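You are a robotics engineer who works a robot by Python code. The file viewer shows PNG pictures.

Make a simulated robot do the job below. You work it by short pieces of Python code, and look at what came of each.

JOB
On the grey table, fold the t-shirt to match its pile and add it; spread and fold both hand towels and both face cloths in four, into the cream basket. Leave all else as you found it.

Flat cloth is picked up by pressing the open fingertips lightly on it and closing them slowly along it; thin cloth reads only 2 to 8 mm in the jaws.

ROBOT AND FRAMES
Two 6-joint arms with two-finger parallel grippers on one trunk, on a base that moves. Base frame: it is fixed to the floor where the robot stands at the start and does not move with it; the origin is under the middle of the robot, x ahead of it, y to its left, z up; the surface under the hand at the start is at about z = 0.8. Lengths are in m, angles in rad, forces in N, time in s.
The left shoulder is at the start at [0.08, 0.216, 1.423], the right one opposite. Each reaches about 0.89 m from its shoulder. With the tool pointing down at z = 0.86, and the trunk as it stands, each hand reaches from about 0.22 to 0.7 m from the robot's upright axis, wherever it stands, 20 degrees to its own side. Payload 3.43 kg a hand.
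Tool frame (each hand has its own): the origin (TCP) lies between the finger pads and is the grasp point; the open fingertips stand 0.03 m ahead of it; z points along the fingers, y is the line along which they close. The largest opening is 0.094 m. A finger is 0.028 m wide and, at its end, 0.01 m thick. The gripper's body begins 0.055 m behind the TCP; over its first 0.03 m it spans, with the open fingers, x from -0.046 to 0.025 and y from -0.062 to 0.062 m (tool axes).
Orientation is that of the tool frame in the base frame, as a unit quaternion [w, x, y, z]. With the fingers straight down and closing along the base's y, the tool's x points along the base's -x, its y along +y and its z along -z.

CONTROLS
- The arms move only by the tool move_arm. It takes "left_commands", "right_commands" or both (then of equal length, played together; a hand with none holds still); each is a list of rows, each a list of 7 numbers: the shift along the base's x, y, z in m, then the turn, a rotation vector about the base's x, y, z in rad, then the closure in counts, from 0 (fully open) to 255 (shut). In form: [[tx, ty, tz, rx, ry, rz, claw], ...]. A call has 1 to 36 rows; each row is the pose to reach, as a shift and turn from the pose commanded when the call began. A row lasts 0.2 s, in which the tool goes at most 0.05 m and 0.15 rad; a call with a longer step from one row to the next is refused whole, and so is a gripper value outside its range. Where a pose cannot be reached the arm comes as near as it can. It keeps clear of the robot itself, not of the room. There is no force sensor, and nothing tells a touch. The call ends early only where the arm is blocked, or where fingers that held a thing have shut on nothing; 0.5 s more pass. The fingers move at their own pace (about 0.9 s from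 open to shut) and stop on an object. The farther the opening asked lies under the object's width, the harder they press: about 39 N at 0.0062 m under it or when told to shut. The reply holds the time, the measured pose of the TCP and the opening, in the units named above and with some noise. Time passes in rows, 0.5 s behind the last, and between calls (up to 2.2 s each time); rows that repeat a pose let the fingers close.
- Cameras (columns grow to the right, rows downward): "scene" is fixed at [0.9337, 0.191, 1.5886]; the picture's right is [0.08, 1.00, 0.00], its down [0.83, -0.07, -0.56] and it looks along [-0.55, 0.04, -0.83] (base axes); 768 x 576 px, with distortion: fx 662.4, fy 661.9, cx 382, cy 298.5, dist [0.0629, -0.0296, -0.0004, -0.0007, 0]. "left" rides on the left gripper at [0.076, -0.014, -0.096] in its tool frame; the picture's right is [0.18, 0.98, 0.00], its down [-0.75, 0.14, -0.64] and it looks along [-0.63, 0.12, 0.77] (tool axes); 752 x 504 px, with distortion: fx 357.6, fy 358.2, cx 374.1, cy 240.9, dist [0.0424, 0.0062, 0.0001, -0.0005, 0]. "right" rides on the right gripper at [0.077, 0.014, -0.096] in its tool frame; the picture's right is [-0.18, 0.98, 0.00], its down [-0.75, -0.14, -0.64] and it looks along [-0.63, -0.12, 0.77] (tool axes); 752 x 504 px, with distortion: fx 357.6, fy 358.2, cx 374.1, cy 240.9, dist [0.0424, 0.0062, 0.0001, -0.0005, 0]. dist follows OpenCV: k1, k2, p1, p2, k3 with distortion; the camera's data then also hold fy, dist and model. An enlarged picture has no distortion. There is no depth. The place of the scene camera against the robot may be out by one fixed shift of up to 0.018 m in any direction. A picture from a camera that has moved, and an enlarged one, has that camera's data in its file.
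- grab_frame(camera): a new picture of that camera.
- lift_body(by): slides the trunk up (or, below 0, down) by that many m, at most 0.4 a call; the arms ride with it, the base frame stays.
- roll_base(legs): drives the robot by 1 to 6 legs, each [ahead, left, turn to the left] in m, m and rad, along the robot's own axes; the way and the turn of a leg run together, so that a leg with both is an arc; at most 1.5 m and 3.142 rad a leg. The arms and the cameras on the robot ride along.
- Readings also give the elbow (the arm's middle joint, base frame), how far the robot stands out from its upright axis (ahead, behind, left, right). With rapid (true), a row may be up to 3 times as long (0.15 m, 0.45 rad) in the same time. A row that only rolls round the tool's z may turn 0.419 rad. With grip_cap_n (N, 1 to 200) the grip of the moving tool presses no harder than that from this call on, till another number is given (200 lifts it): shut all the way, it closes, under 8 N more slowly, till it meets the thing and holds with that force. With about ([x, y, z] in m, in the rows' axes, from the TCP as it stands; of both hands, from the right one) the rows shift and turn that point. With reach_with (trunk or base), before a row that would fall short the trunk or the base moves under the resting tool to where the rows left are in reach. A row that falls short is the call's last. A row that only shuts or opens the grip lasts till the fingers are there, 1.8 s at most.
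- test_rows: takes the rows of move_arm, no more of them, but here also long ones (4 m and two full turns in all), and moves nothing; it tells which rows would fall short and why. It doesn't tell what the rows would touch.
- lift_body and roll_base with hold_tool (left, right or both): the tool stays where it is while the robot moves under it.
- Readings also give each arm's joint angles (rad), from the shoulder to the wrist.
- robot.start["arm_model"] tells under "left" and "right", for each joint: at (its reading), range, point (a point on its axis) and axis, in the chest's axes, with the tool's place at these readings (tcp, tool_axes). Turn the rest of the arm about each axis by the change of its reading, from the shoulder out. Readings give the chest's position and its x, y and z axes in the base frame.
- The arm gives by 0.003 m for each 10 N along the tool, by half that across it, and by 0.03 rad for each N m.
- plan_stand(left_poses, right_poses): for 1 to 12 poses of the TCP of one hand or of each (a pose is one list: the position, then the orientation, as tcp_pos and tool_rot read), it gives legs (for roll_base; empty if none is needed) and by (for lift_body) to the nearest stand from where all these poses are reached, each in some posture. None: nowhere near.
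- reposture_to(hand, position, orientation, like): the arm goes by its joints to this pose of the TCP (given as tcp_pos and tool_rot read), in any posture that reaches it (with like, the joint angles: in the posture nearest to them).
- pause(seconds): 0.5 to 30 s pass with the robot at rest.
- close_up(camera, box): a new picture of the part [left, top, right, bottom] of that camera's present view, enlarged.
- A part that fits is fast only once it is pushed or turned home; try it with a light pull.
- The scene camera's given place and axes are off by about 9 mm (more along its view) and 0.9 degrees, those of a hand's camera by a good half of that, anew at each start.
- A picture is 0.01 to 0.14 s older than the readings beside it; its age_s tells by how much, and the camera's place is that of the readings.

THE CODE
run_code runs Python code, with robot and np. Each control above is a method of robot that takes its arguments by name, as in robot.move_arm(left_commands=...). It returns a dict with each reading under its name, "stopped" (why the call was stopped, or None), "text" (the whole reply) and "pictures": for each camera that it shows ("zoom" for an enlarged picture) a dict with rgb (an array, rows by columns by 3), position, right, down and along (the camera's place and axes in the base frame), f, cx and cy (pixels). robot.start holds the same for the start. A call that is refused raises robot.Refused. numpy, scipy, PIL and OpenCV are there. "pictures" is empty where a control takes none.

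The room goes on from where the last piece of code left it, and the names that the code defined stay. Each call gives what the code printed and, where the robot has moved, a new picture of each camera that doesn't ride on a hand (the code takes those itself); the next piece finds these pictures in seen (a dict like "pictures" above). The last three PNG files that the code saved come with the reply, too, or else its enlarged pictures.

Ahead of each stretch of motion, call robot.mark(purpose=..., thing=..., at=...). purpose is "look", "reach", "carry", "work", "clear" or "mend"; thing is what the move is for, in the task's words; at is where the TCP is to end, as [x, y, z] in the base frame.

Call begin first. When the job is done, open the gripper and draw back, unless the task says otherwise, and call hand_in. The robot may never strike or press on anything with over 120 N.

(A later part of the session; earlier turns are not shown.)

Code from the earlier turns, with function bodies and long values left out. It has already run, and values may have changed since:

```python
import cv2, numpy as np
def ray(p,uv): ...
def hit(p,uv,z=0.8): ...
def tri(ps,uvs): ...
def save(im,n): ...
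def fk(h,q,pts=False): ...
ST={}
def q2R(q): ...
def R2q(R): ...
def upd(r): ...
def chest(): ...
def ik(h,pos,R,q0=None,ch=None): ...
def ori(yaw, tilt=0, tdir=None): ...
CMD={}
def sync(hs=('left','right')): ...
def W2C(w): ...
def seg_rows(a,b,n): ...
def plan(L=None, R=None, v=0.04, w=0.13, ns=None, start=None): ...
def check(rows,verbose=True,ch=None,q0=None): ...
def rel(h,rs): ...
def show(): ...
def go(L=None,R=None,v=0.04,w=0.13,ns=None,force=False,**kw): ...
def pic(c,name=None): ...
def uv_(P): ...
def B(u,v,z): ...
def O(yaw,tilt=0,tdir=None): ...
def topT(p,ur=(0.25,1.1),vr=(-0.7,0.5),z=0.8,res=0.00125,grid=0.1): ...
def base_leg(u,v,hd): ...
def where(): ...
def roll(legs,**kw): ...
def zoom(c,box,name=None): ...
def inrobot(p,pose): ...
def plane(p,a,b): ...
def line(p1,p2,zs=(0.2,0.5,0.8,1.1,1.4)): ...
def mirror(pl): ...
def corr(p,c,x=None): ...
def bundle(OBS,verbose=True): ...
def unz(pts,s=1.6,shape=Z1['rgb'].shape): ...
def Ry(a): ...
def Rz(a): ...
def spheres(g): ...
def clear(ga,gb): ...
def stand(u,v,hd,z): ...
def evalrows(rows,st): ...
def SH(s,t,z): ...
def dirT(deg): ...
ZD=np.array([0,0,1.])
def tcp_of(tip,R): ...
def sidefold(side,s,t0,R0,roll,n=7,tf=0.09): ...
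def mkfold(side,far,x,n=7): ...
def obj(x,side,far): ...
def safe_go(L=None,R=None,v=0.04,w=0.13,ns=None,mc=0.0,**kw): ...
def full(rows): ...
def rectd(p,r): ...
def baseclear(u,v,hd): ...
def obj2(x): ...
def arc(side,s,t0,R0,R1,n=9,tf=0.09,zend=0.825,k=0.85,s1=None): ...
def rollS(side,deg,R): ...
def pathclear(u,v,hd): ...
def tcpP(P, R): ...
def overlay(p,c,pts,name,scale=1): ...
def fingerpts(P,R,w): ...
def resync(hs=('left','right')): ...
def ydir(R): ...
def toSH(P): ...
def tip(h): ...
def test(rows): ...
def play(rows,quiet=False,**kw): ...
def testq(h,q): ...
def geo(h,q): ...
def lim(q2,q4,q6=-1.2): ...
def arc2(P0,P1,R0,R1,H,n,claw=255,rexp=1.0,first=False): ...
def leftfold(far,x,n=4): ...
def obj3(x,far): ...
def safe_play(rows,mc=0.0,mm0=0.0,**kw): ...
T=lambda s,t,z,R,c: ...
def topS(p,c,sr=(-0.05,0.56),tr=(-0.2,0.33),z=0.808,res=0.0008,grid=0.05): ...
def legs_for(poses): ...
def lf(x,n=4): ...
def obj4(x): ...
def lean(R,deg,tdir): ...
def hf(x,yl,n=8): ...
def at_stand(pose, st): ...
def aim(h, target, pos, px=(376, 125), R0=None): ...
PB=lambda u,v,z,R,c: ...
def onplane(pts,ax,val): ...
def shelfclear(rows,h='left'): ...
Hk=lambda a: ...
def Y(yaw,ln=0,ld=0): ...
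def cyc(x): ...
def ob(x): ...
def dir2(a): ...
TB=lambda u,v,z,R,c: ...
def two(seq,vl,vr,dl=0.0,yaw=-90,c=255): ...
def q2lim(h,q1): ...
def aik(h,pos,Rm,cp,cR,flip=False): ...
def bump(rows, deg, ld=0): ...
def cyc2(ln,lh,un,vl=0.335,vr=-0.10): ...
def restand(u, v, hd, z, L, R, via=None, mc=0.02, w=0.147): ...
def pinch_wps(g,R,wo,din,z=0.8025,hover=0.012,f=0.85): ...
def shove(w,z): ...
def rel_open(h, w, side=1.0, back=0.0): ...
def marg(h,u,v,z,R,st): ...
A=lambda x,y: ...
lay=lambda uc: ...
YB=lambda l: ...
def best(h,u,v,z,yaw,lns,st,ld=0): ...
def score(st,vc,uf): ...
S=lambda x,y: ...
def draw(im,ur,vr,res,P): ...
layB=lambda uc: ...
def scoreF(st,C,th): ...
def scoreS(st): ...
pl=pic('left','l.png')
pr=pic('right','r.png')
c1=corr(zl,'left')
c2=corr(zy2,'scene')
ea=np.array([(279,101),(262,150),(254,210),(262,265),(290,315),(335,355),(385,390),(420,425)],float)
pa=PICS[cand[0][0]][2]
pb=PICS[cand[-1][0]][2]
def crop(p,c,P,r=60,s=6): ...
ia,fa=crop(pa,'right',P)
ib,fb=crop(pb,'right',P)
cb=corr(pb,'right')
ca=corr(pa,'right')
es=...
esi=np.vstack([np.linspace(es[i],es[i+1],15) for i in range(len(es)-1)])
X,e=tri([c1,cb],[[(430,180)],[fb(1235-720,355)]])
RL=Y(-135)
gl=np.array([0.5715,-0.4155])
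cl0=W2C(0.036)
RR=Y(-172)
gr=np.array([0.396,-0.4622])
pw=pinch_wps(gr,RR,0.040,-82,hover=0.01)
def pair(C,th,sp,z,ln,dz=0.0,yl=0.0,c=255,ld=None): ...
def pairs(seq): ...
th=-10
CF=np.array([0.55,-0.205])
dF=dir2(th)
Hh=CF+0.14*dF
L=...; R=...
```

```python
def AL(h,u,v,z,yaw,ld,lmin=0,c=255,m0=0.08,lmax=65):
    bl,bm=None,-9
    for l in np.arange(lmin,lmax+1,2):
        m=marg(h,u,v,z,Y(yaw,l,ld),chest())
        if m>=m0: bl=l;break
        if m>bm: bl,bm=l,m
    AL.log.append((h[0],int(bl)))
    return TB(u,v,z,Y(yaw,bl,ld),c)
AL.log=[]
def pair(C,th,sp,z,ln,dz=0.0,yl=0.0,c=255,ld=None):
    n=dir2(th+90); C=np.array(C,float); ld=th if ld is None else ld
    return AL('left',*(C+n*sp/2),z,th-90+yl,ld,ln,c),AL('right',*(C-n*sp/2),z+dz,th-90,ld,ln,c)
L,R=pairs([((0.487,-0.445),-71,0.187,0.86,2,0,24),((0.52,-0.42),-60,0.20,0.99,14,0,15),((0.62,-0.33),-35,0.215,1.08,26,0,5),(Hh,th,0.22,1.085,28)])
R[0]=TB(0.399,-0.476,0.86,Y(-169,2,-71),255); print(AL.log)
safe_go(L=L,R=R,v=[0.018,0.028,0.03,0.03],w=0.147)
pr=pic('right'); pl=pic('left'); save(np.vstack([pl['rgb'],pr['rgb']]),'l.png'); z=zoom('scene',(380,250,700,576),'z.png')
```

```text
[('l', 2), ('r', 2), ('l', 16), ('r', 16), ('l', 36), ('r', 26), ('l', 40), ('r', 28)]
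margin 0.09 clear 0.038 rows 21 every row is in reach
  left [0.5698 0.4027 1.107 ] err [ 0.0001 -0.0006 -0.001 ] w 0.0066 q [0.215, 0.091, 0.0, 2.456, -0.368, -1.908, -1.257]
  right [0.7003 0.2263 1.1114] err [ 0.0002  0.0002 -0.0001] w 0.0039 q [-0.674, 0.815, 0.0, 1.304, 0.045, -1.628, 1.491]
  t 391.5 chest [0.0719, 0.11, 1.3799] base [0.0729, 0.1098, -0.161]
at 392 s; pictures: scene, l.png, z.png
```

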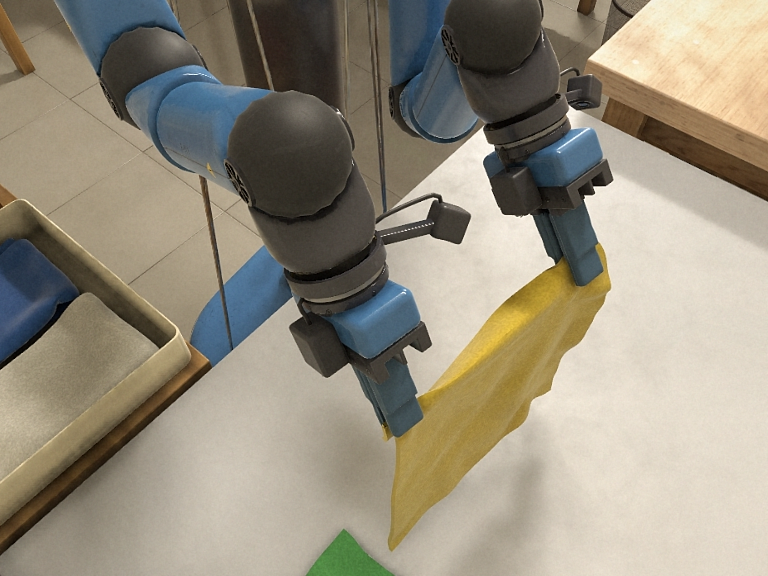

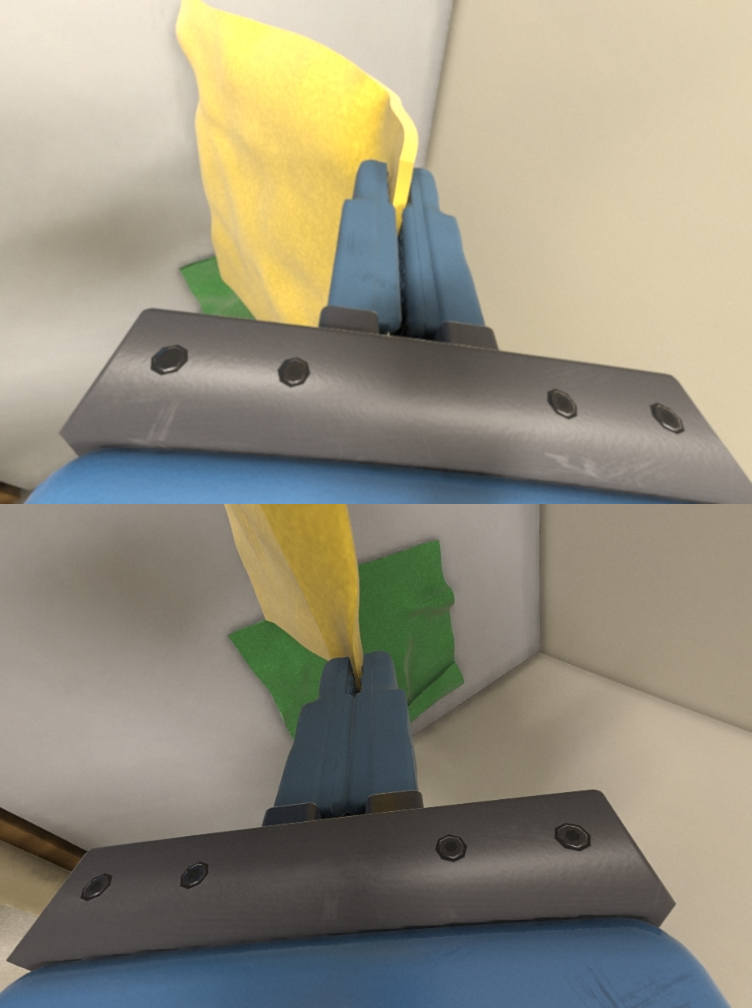

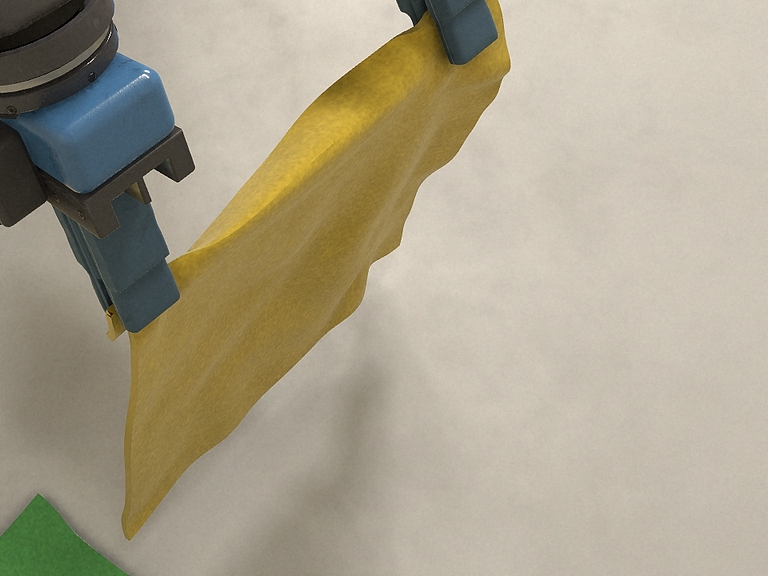

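```python
zc=corr(z,'scene'); rc=corr(pr,'right'); lc=corr(pl,'left')
X,e=tri([zc,rc],[[(128,538)],[(268,118)]]); print(uv_(X).round(3),np.round(e,4))
X,e=tri([zc,lc],[[(128,538)],[(222,283)]]); print(uv_(X).round(3),np.round(e,4))
for b in[(455,160),(400,245),(365,300),(495,95)]:
    X,e=tri([zc,lc],[[b],[(177,33)]]); print(b,uv_(X).round(3),np.round(e,4))
print(uv_(tip('left')),uv_(tip('right')))
save(topT(rc,(0.55,0.98),(-0.70,-0.30),0.805,res=0.0006,grid=0.05),'t.png')
```

```text
[[ 0.681 -0.378  0.827]] [0.0135 0.0135]
[[ 0.678 -0.38   0.852]] [0.0198 0.0198]
(455, 160) [[ 0.7   -0.091  0.935]] [0.022 0.022]
(400, 245) [[ 0.708 -0.116  0.857]] [0.0109 0.0109]
(365, 300) [[ 0.713 -0.135  0.801]] [0.0031 0.0031]
(495, 95) [[ 0.695 -0.074  0.989]] [0.0289 0.0289]
[[ 0.707 -0.121  1.085]] [[ 0.6688 -0.3376  1.085 ]]
at 392 s; pictures: t.png
```

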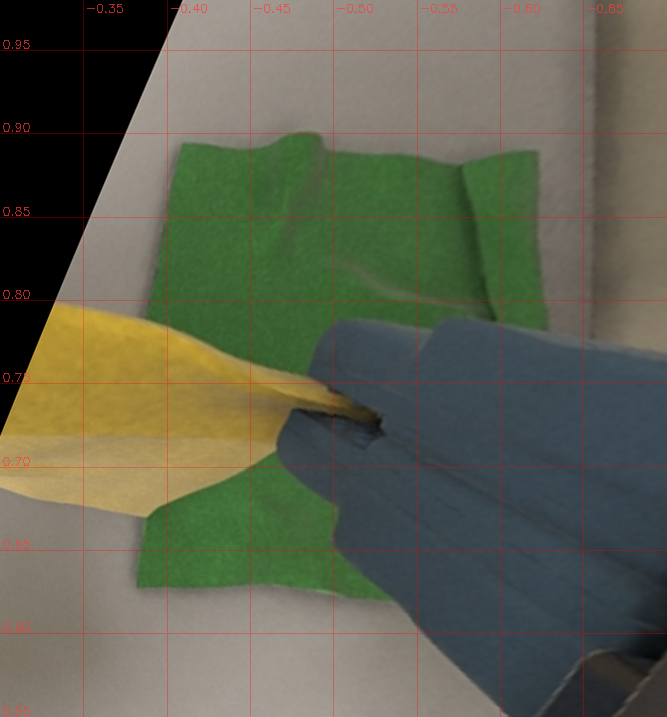

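```python
def layA(C,th,sp,seq,dl=0.0,dr=0.0):
    d=dir2(th); n=dir2(th+90); L=[];R=[]; N=len(seq)-1
    for i,(a,z,ln) in enumerate(seq):
        f=i/N
        L.append(AL('left',*(C+(a-dl*f)*d+n*sp/2),z+dl*(1-f),th-90,th,ln,m0=0.05)); R.append(AL('right',*(C+(a-dr*f)*d-n*sp/2),z+dr*(1-f),th-90,th,ln,m0=0.05))
    return L,R
CF=np.array([0.555,-0.19]); AL.log=[]
seq=[(0.145,1.04,26),(0.11,1.005,22),(0.04,0.935,12),(-0.03,0.88,4),(-0.07,0.858,0),(-0.083,0.833,0),(-0.089,0.813,0)]
L,R=layA(CF,th,0.228,seq,dl=0.02); print(AL.log)
robot.mark(purpose='work',thing='yellow face cloth',at=R[-1][0].tolist())
safe_go(L=L,R=R,v=[0.02,0.02,0.021,0.021,0.018,0.014,0.01])
pr=pic('right'); pl=pic('left'); save(np.vstack([pl['rgb'],pr['rgb']]),'l.png')
p=pic('scene'); pc=corr(p,'scene'); save(topT(pc,(0.35,0.8),(-0.45,0.05),0.805,res=0.0007,grid=0.05),'t.png')
```

```text
[('l', 34), ('r', 26), ('l', 30), ('r', 22), ('l', 16), ('r', 12), ('l', 4), ('r', 4), ('l', 0), ('r', 0), ('l', 0), ('r', 0), ('l', 0), ('r', 0)]
margin 0.05 clear 0.071 rows 25 every row is in reach
  left [0.3731 0.2889 0.8421] err [ 0.001  -0.0001 -0.0009] w 0.0066 q [0.04, -0.464, 0.0, 2.176, -0.002, -1.712, -0.841]
  right [0.5189 0.1137 0.842 ] err [-0.0004  0.     -0.001 ] w 0.0039 q [-0.675, 0.3, 0.0, 1.395, -0.003, -1.693, 1.475]
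  t 398.0 chest [0.0716, 0.1104, 1.3799] base [0.0729, 0.1098, -0.161]
at 398 s; pictures: scene, l.png, t.png
```

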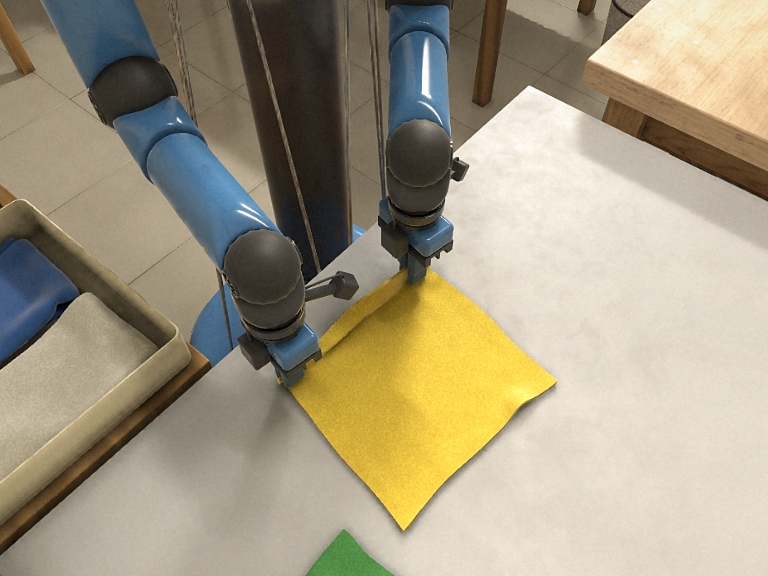

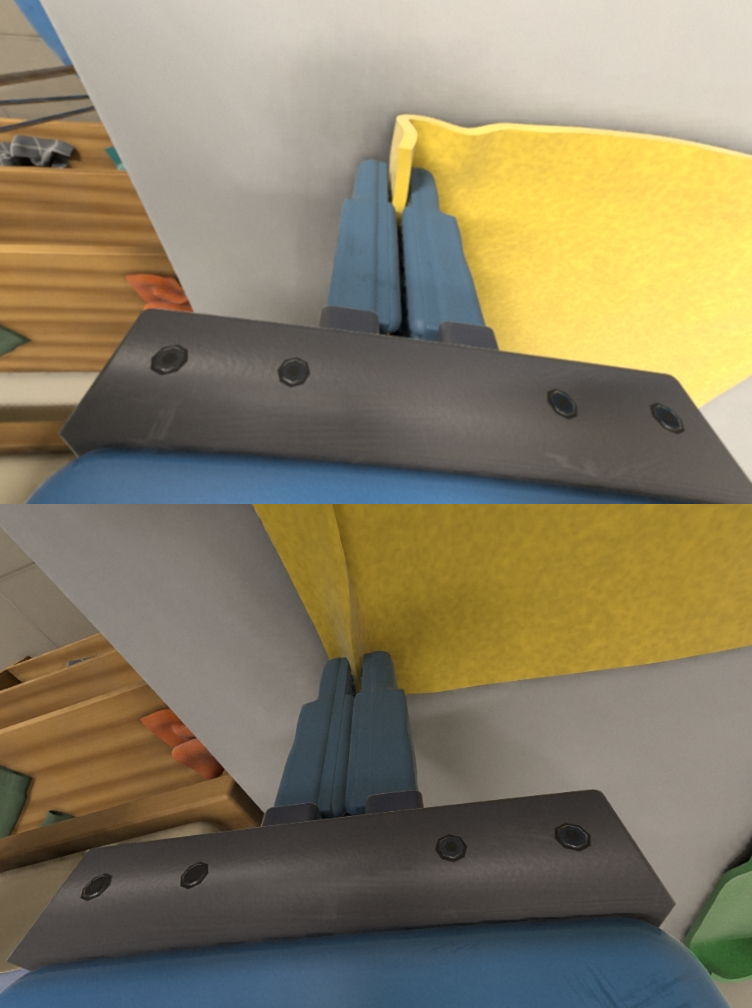

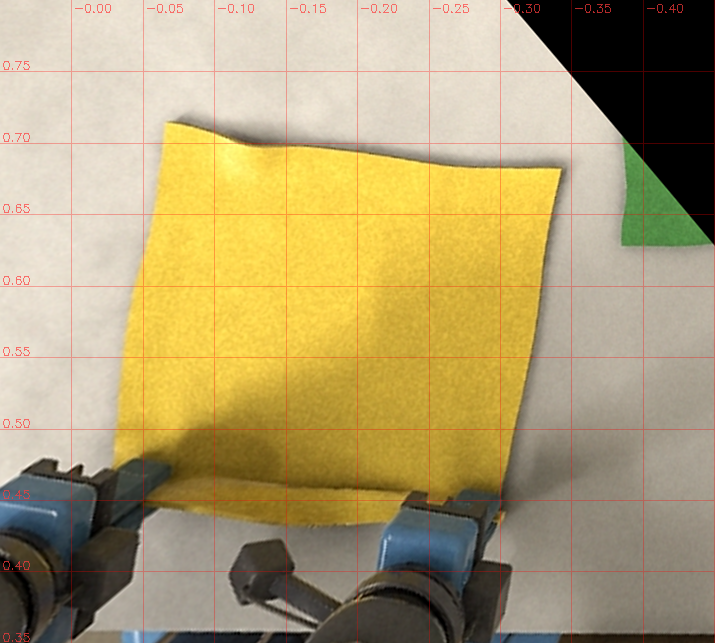

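```python
z=zoom('scene',(270,240,450,400),'z.png'); zc=corr(z,'scene'); rc=corr(pr,'right')
for zz in(0.805,0.815,0.825,0.835,0.845):
    print(zz,'sharp',uv_(hit(rc,[(337,0),(345,70)],zz))[:,:2].round(3).tolist(),'outer',uv_(hit(rc,[(255,0),(290,75)],zz))[:,:2].round(3).tolist())
```

```text
0.805 sharp [[0.46, -0.227], [0.454, -0.246]] outer [[0.436, -0.218], [0.435, -0.241]]
0.815 sharp [[0.461, -0.226], [0.455, -0.244]] outer [[0.439, -0.218], [0.438, -0.239]]
0.825 sharp [[0.462, -0.225], [0.457, -0.241]] outer [[0.442, -0.218], [0.441, -0.237]]
0.835 sharp [[0.463, -0.224], [0.459, -0.239]] outer [[0.445, -0.218], [0.444, -0.235]]
0.845 sharp [[0.464, -0.223], [0.46, -0.237]] outer [[0.448, -0.217], [0.447, -0.233]]
at 398 s; pictures: z.png
```

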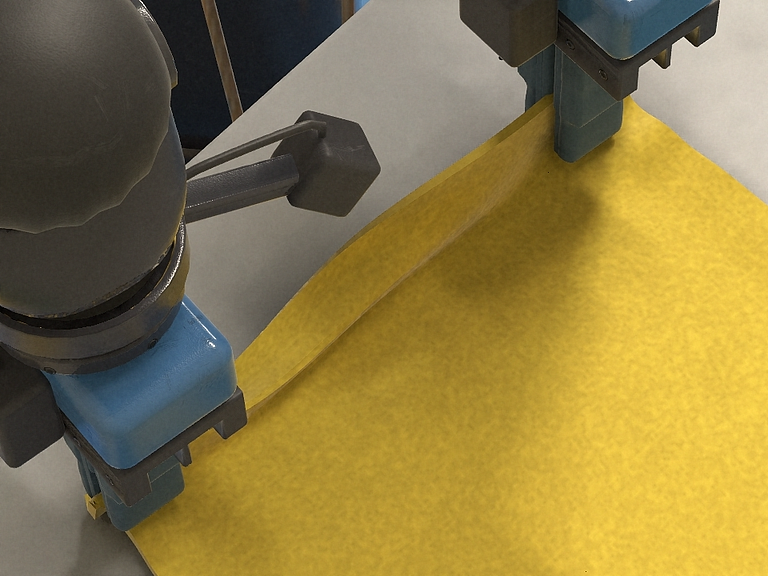

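```python
robot.mark(purpose='clear',thing='yellow face cloth',at=pair(CF-0.03*dF,th,0.24,0.89,3)[1][0].tolist())
c=W2C(0.046); d3=B(*dF,0)
L=[(CMD['left'][0]-d3*0.024+ZD*0.001,None,c),(CMD['left'][0]-d3*0.04+ZD*0.008,None,c),(CMD['left'][0]-d3*0.036+ZD*0.05,None,c)]
R=[(CMD['right'][0]-d3*0.024+ZD*0.001,None,c),(CMD['right'][0]-d3*0.04+ZD*0.008,None,c),(CMD['right'][0]-d3*0.036+ZD*0.05,None,c)]
a,b=pair(CF-0.03*dF,th,0.24,0.89,3,c=c); L.append(a); R.append(b)
rows=plan(L,R,v=[0.01,0.01,0.022,0.04],ns=[5,0,0,0]); print(evalrows(rows,chest()),test(rows)[:300])
```

```text
(np.float64(0.10948133188453091), np.float64(0.07705723940324702)) every row is in reach
at 398 s; pictures: scene
```

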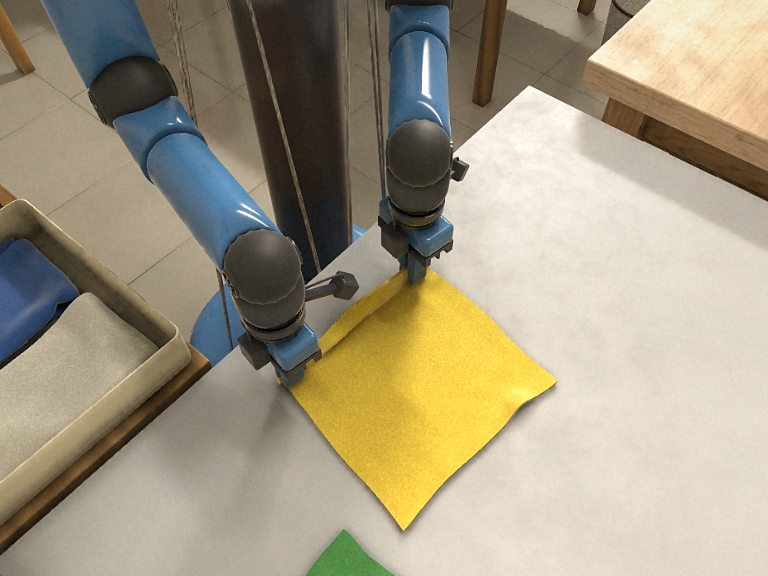

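```python
safe_play(rows)
pr=pic('right'); pl=pic('left'); save(np.vstack([pl['rgb'],pr['rgb']]),'l.png')
p=pic('scene'); pc=corr(p,'scene'); ur,vr_=(0.35,0.8),(-0.40,0.05)
save(np.hstack([topT(c_,ur,vr_,0.805,res=0.0008,grid=0.05) for c_ in(pc,corr(pl,'left'),corr(pr,'right'))]),'t.png')
```

```text
margin 0.11 clear 0.077 rows 12 every row is in reach
  left [0.4301 0.3373 0.9192] err [-0.0003  0.0002 -0.0006] w 0.046 q [0.216, -0.314, 0.0, 2.316, -0.061, -1.901, -1.045]
  right [0.5698 0.1419 0.9201] err [0.     0.0002 0.0001] w 0.046 q [-0.674, 0.463, 0.0, 1.388, 0.0, -1.798, 1.475]
  t 401.0 chest [0.0709, 0.1101, 1.3799] base [0.0729, 0.1099, -0.161]
at 401 s; pictures: scene, l.png, t.png
```

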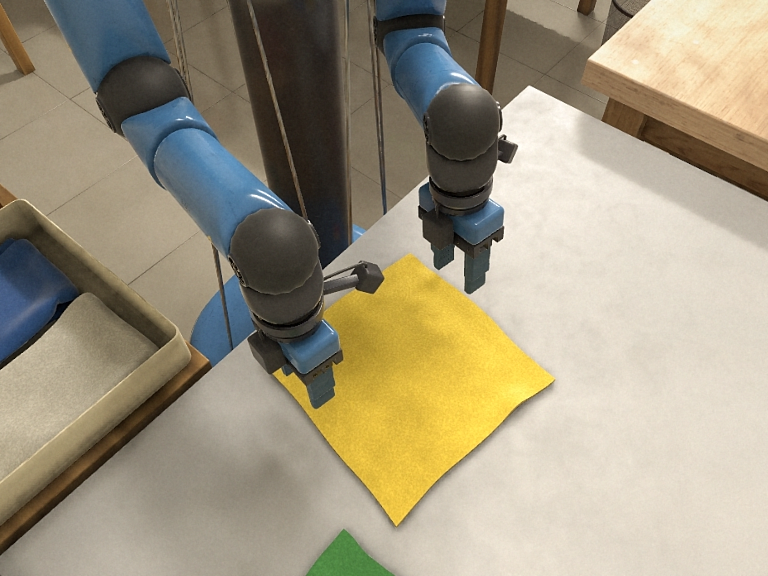

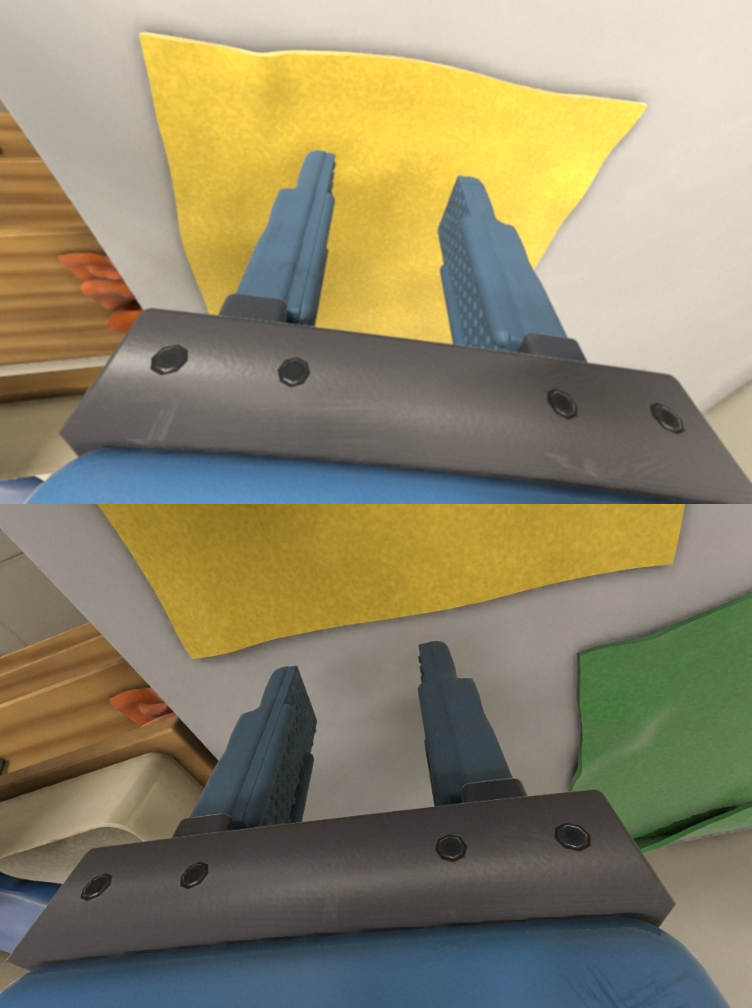

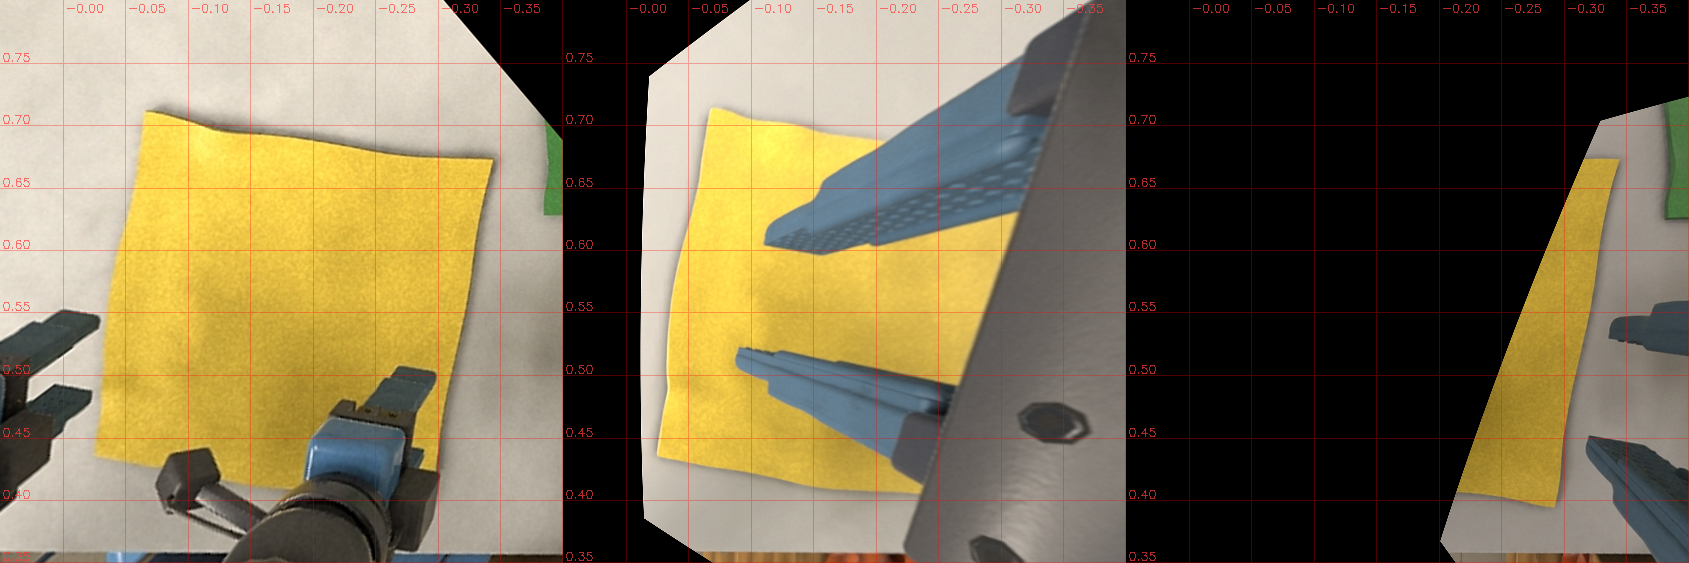

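```python
th=-9; V=Y(th-90); gl=(0.571,-0.0585); gr=(0.536,-0.3005); c=W2C(0.044)
for S in[(0.50,-0.275),(0.52,-0.29),(0.49,-0.29)]:
    S=np.array(S); print(S,round(best('right',*S,0.80,th,[0],chest()),2),[round(marg('right',*S,0.96,Y(th,l,th),chest()),2) for l in(0,6,12)],[round(marg('left',*(S-0.055*dir2(th)+0.124*dir2(th+90)),0.82,Y(th-90,l,th),chest()),2) for l in(20,28,35)])
robot.mark(purpose='reach',thing='yellow face cloth',at=tcp_of(B(*gr,0.8025),V).tolist())
L=[PB(*gl,0.83,V,c),PB(*gl,0.812,V,c),PB(*gl,0.8025,V,c),(None,None,255),(None,None,255)]
R=[PB(*gr,0.83,V,c),PB(*gr,0.812,V,c),PB(*gr,0.8025,V,c),(None,None,255),(None,None,255)]
safe_go(L=L,R=R,v=[0.03,0.018,0.005,1,1],ns=[0,0,0,7,2])
pr=pic('right'); pl=pic('left'); save(np.vstack([pl['rgb'],pr['rgb']]),'l.png')
```

```text
[ 0.5   -0.275] 0.08 [np.float64(-0.03), np.float64(0.03), np.float64(0.09)] [np.float64(0.4), np.float64(0.42), np.float64(0.38)]
[ 0.52 -0.29] 0.1 [np.float64(0.01), np.float64(0.07), np.float64(0.11)] [np.float64(0.41), np.float64(0.46), np.float64(0.45)]
[ 0.49 -0.29] 0.11 [np.float64(-0.05), np.float64(0.02), np.float64(0.1)] [np.float64(0.37), np.float64(0.4), np.float64(0.34)]
margin 0.11 clear 0.089 rows 15 every row is in reach
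  left [0.4453 0.3625 0.8339] err [0.0002 0.0001 0.0014] w 0.0062 q [0.354, -0.248, 0.0, 1.995, 0.0, -1.745, -1.14]
  right [0.5922 0.167  0.8341] err [0.0007 0.0005 0.0016] w 0.0043 q [-0.695, 0.618, 0.0, 0.857, -0.003, -1.471, 1.482]
  t 411.8 chest [0.0706, 0.1101, 1.3799] base [0.0729, 0.1098, -0.161]
at 412 s; pictures: scene, l.png
```

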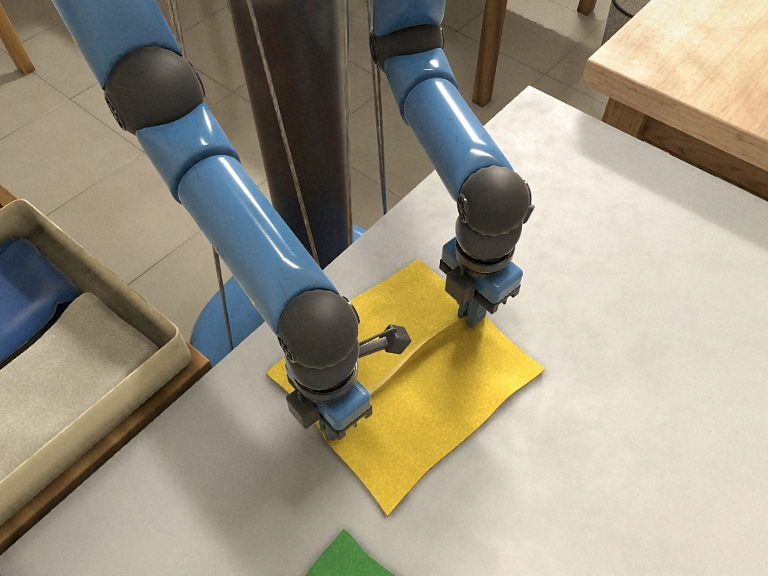

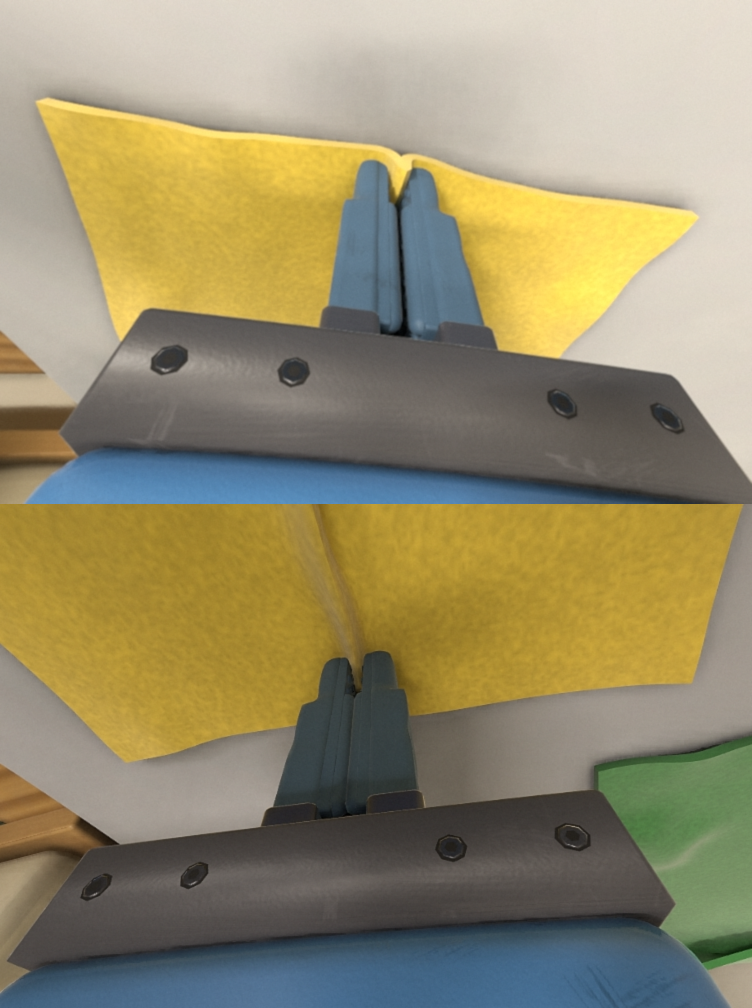

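```python
def fold1(C0,th0,S,th,sp0,sp):
    d=dir2(th); AL.log=[]
    seq=[(C0,th0,(sp0+sp)/2,0.85,1),(C0*0.85+0.15*(S+0.09*d),th0,sp,0.925,8),(C0*0.4+0.6*(S+0.09*d),(th+th0)/2,sp,0.955,13),(S+0.095*d,th,sp,0.942,15)]
    return pairs(seq)
def fold1b(S,th,sp):
    d=dir2(th)
    return pairs([(S+0.055*d,th,sp,0.912,20),(S+0.0*d,th,sp,0.866,27),(S-0.04*d,th,sp,0.833,32),(S-0.053*d,th,sp,0.819,34)])
S=np.array([0.51,-0.28]); th2=-12
robot.mark(purpose='work',thing='yellow face cloth',at=fold1b(S,th2,0.25)[1][-1][0].tolist())
L,R=fold1((np.array(gl)+gr)/2,-8.3,S,th2,0.2445,0.251); print(AL.log)
safe_go(L=L,R=R,v=[0.018,0.022,0.025,0.022])
pr=pic('right'); pl=pic('left'); save(np.vstack([pl['rgb'],pr['rgb']]),'l.png')
```

```text
[('l', 1), ('r', 1), ('l', 14), ('r', 8), ('l', 21), ('r', 13), ('l', 17), ('r', 15)]
margin 0.08 clear 0.093 rows 13 every row is in reach
  left [0.5633 0.3142 0.9699] err [ 0.0007 -0.0007 -0.0008] w 0.0059 q [0.072, 0.026, 0.0, 2.143, -0.19, -1.929, -0.993]
  right [0.7009 0.1049 0.9703] err [ 0.0008  0.     -0.0007] w 0.0043 q [-0.499, 0.681, 0.0, 1.155, 0.058, -1.588, 1.342]
  t 414.9 chest [0.0726, 0.1103, 1.3798] base [0.073, 0.1098, -0.161]
at 415 s; pictures: scene, l.png
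```

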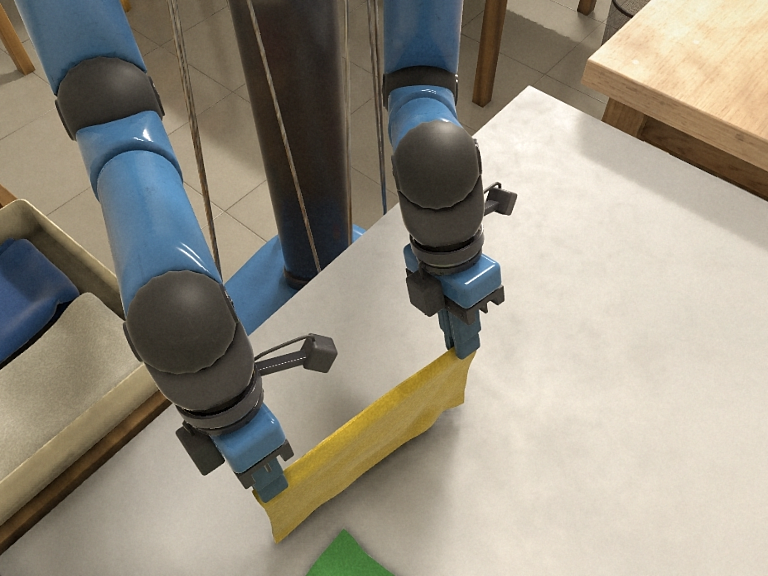

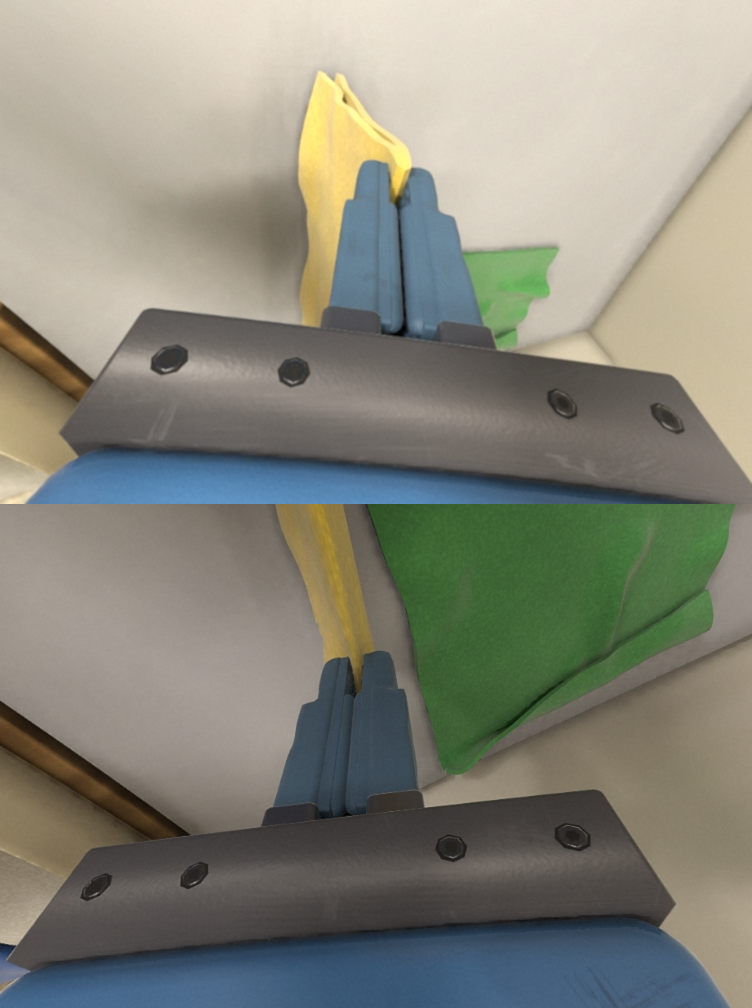

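```python
L,R=fold1b(S,th2,0.249)
safe_go(L=L,R=R,v=[0.018,0.02,0.018,0.012],quiet=True)
p=pic('scene'); pc=corr(p,'scene'); t0=topT(pc,(0.35,0.68),(-0.48,-0.08),0.808,res=0.0007,grid=0.05); save(t0,'t.png')
pr=pic('right'); pl=pic('left'); save(np.vstack([pl['rgb'],pr['rgb']]),'l.png')
```

```text
margin 0.12 clear 0.096 rows 13 every row is in reach
at 420 s; pictures: scene, t.png, l.png
```

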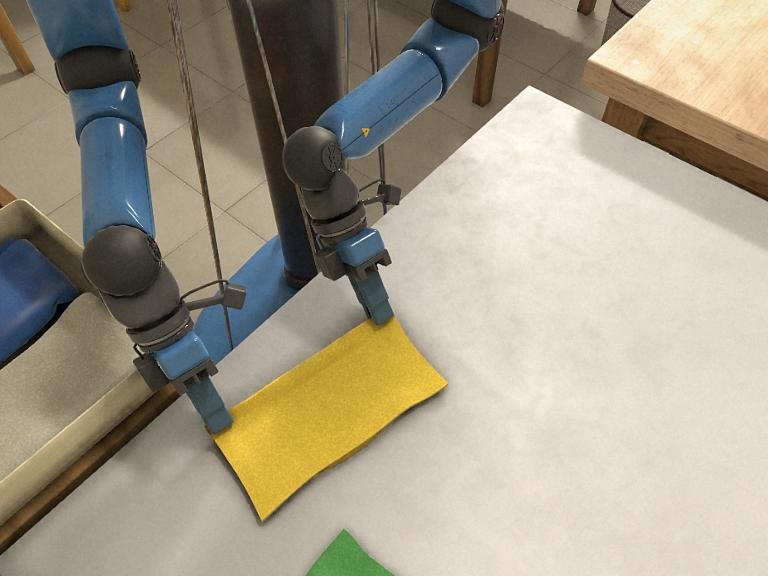

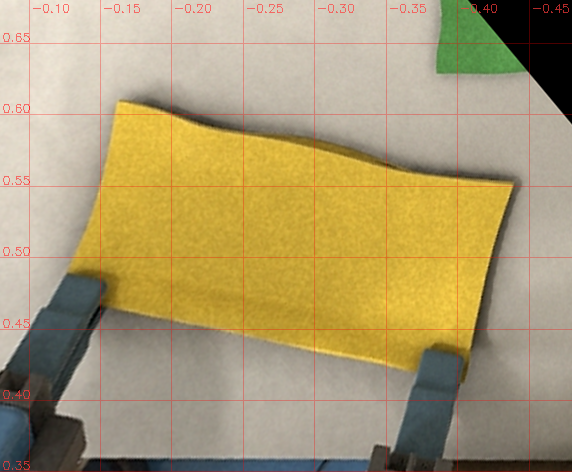

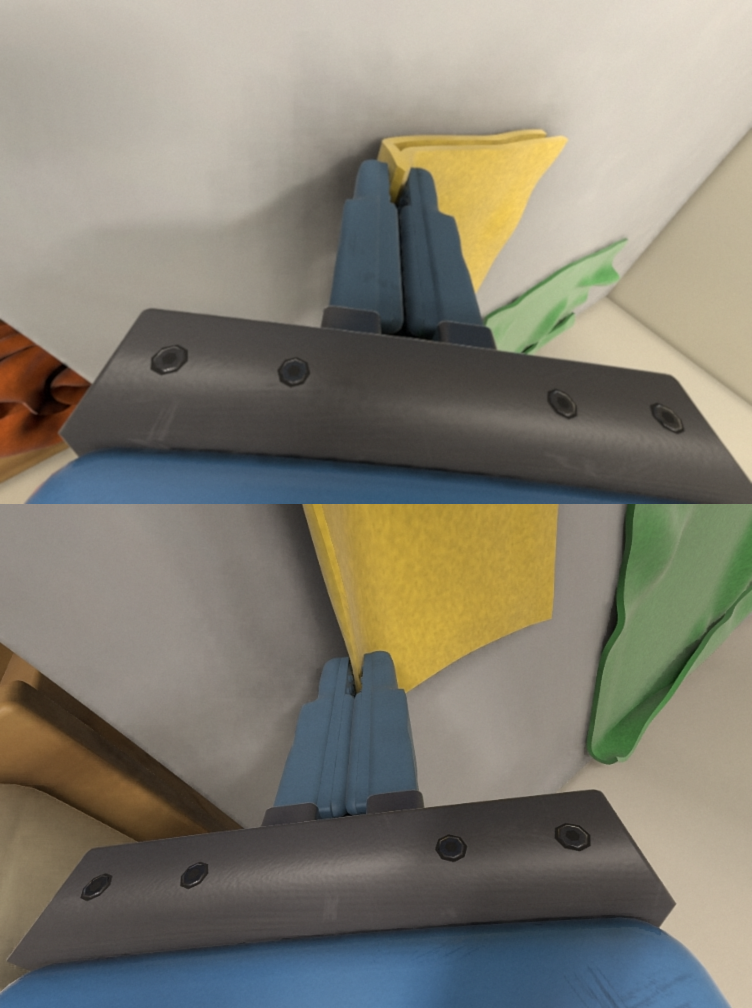

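```python
def relfold(S,th):
    pL=rel_open('left',0.036,side=0.6); pR=rel_open('right',0.036,side=0.6); d=dir2(th); n=dir2(th+90)
    L=[pL,(pL[0]+ZD*0.03-CMD['left'][1].apply([0,0,0.02]),None,None),AL('left',*(S+0.0*d+0.17*n),0.90,th-88,th,22,W2C(0.04)),AL('left',0.63,-0.03,0.93,-95,-15,14,W2C(0.04))]
    R=[pR,(pR[0]+ZD*0.03-CMD['right'][1].apply([0,0,0.02]),None,None),AL('right',*(S-0.055*d-0.10*n),0.895,th-65,th,20,W2C(0.05)),AL('right',*(S-0.025*d-0.055*n),0.89,th-35,th,8,W2C(0.056))]
    return L,R
L,R=relfold(S,th2)
robot.mark(purpose='clear',thing='yellow face cloth',at=R[-1][0].tolist())
safe_go(L=L,R=R,v=[0.01,0.02,0.04,0.04],w=0.147,ns=[4,0,0,0],mc=0.02)
p=pic('scene'); pc=corr(p,'scene'); pr=pic('right'); pl=pic('left')
save(np.hstack([topT(c_,(0.35,0.68),(-0.48,-0.08),0.809,res=0.0007,grid=0.05) for c_ in(pc,corr(pl,'left'),corr(pr,'right'))]),'t.png')
```

```text
margin 0.11 clear 0.096 rows 15 every row is in reach
  left [0.4591 0.4205 0.9583] err [-0.0013 -0.0001 -0.0008] w 0.0386 q [0.511, -0.213, 0.0, 2.351, -0.04, -1.897, -1.243]
  right [0.5637 0.1004 0.9197] err [-0.0004 -0.0002 -0.    ] w 0.0562 q [-0.6, 0.34, 0.0, 1.573, 0.014, -1.772, 0.482]
  t 424.1 chest [0.0711, 0.1099, 1.3799] base [0.0729, 0.1099, -0.161]
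at 424 s; pictures: scene, t.png
```

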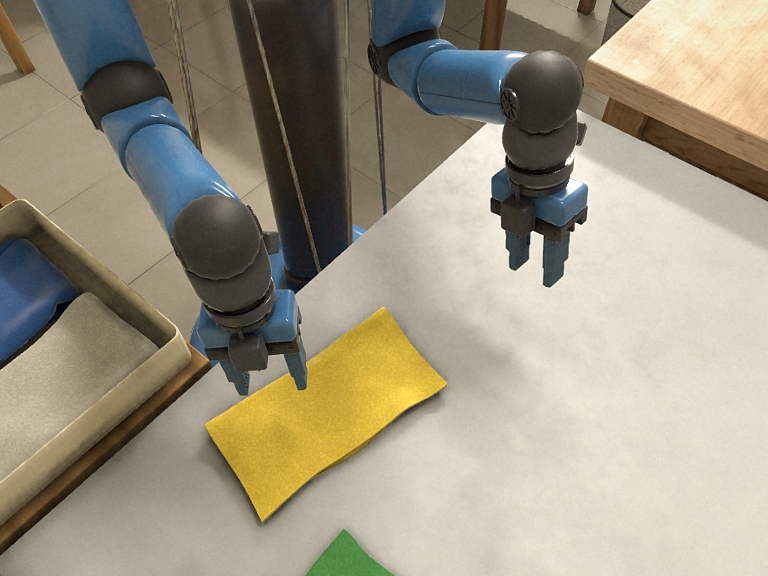

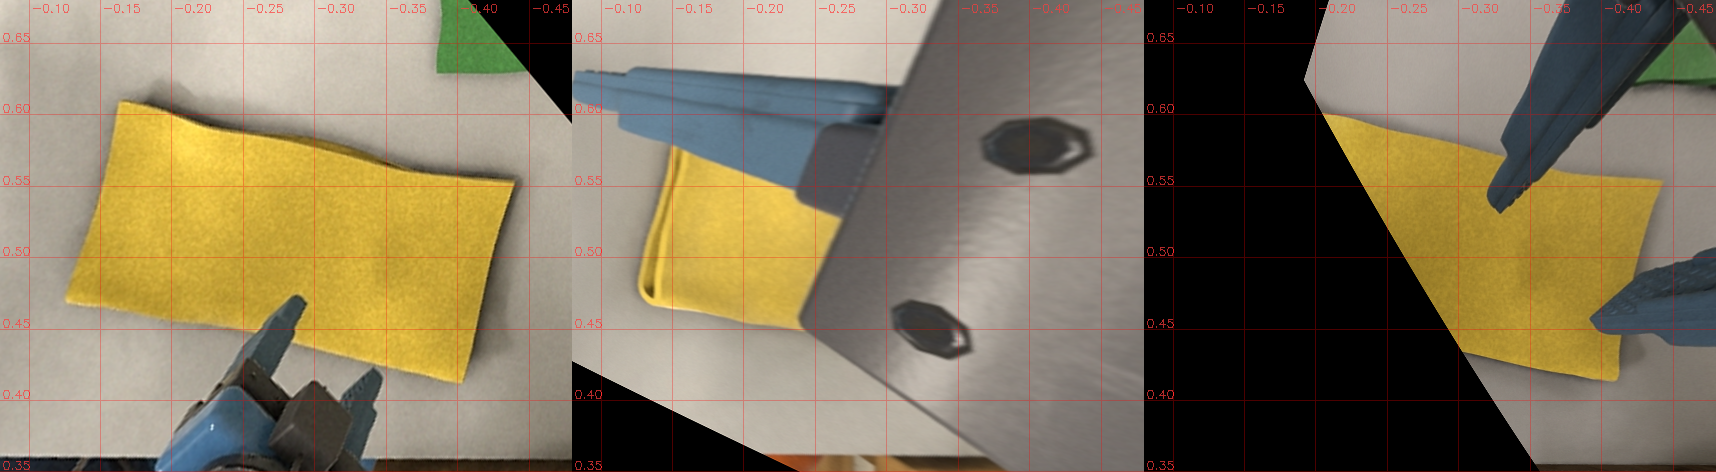

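```python
g=(0.511,-0.2845); R0=Y(-12); c=W2C(0.056)
robot.mark(purpose='reach',thing='yellow face cloth',at=tcp_of(B(*g,0.8055),R0).tolist())
R=[PB(0.505,-0.295,0.85,Y(-18,2),c),PB(*g,0.822,R0,c),PB(*g,0.8055,R0,c),(None,None,255),(None,None,255)]
safe_go(R=R,v=[0.04,0.02,0.006,1,1],w=0.147,ns=[0,0,0,8,2],mc=0.02)
pr=pic('right','r.png')
if ST['right_width']>0.007:
    robot.mark(purpose='work',thing='yellow face cloth',at=tcp_of(B(0.525,-0.29,0.965),Y(-12,7,-12)).tolist())
    safe_go(R=[TB(*g,0.89,R0,255),TB(0.515,-0.286,0.93,Y(-12,3,-12),255),TB(0.53,-0.295,0.965,Y(-14,7,-12),255)],v=0.022,mc=0.02)
    z=zoom('scene',(180,280,440,520),'z.png'); pr=pic('right'); pl=pic('left'); save(np.vstack([pl['rgb'],pr['rgb']]),'l.png')
```

```text
margin 0.09 clear 0.179 rows 19 every row is in reach
  left [0.4589 0.4206 0.9581] err [-0.0015 -0.     -0.001 ] w 0.0386 q [0.51, -0.215, 0.0, 2.351, -0.042, -1.895, -1.241]
  right [0.5632 0.1607 0.838 ] err [0.0007 0.0005 0.0025] w 0.0086 q [-0.71, 0.497, 0.0, 1.077, 0.002, -1.564, -0.023]
  t 430.8 chest [0.0709, 0.1104, 1.3799] base [0.0729, 0.1098, -0.161]
margin 0.09 clear 0.158 rows 8 every row is in reach
  left [0.4599 0.4208 0.9577] err [-0.0005  0.0002 -0.0014] w 0.0386 q [0.51, -0.213, 0.0, 2.349, -0.042, -1.895, -1.241]
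  right [0.5812 0.1638 0.9949] err [ 0.0009 -0.0004  0.0001] w 0.0086 q [-0.695, 0.536, 0.0, 1.508, 0.01, -1.92, -0.005]
  t 432.8 chest [0.0718, 0.1105, 1.3798] base [0.0729, 0.1098, -0.161]
at 433 s; pictures: scene, r.png, z.png, l.png
```

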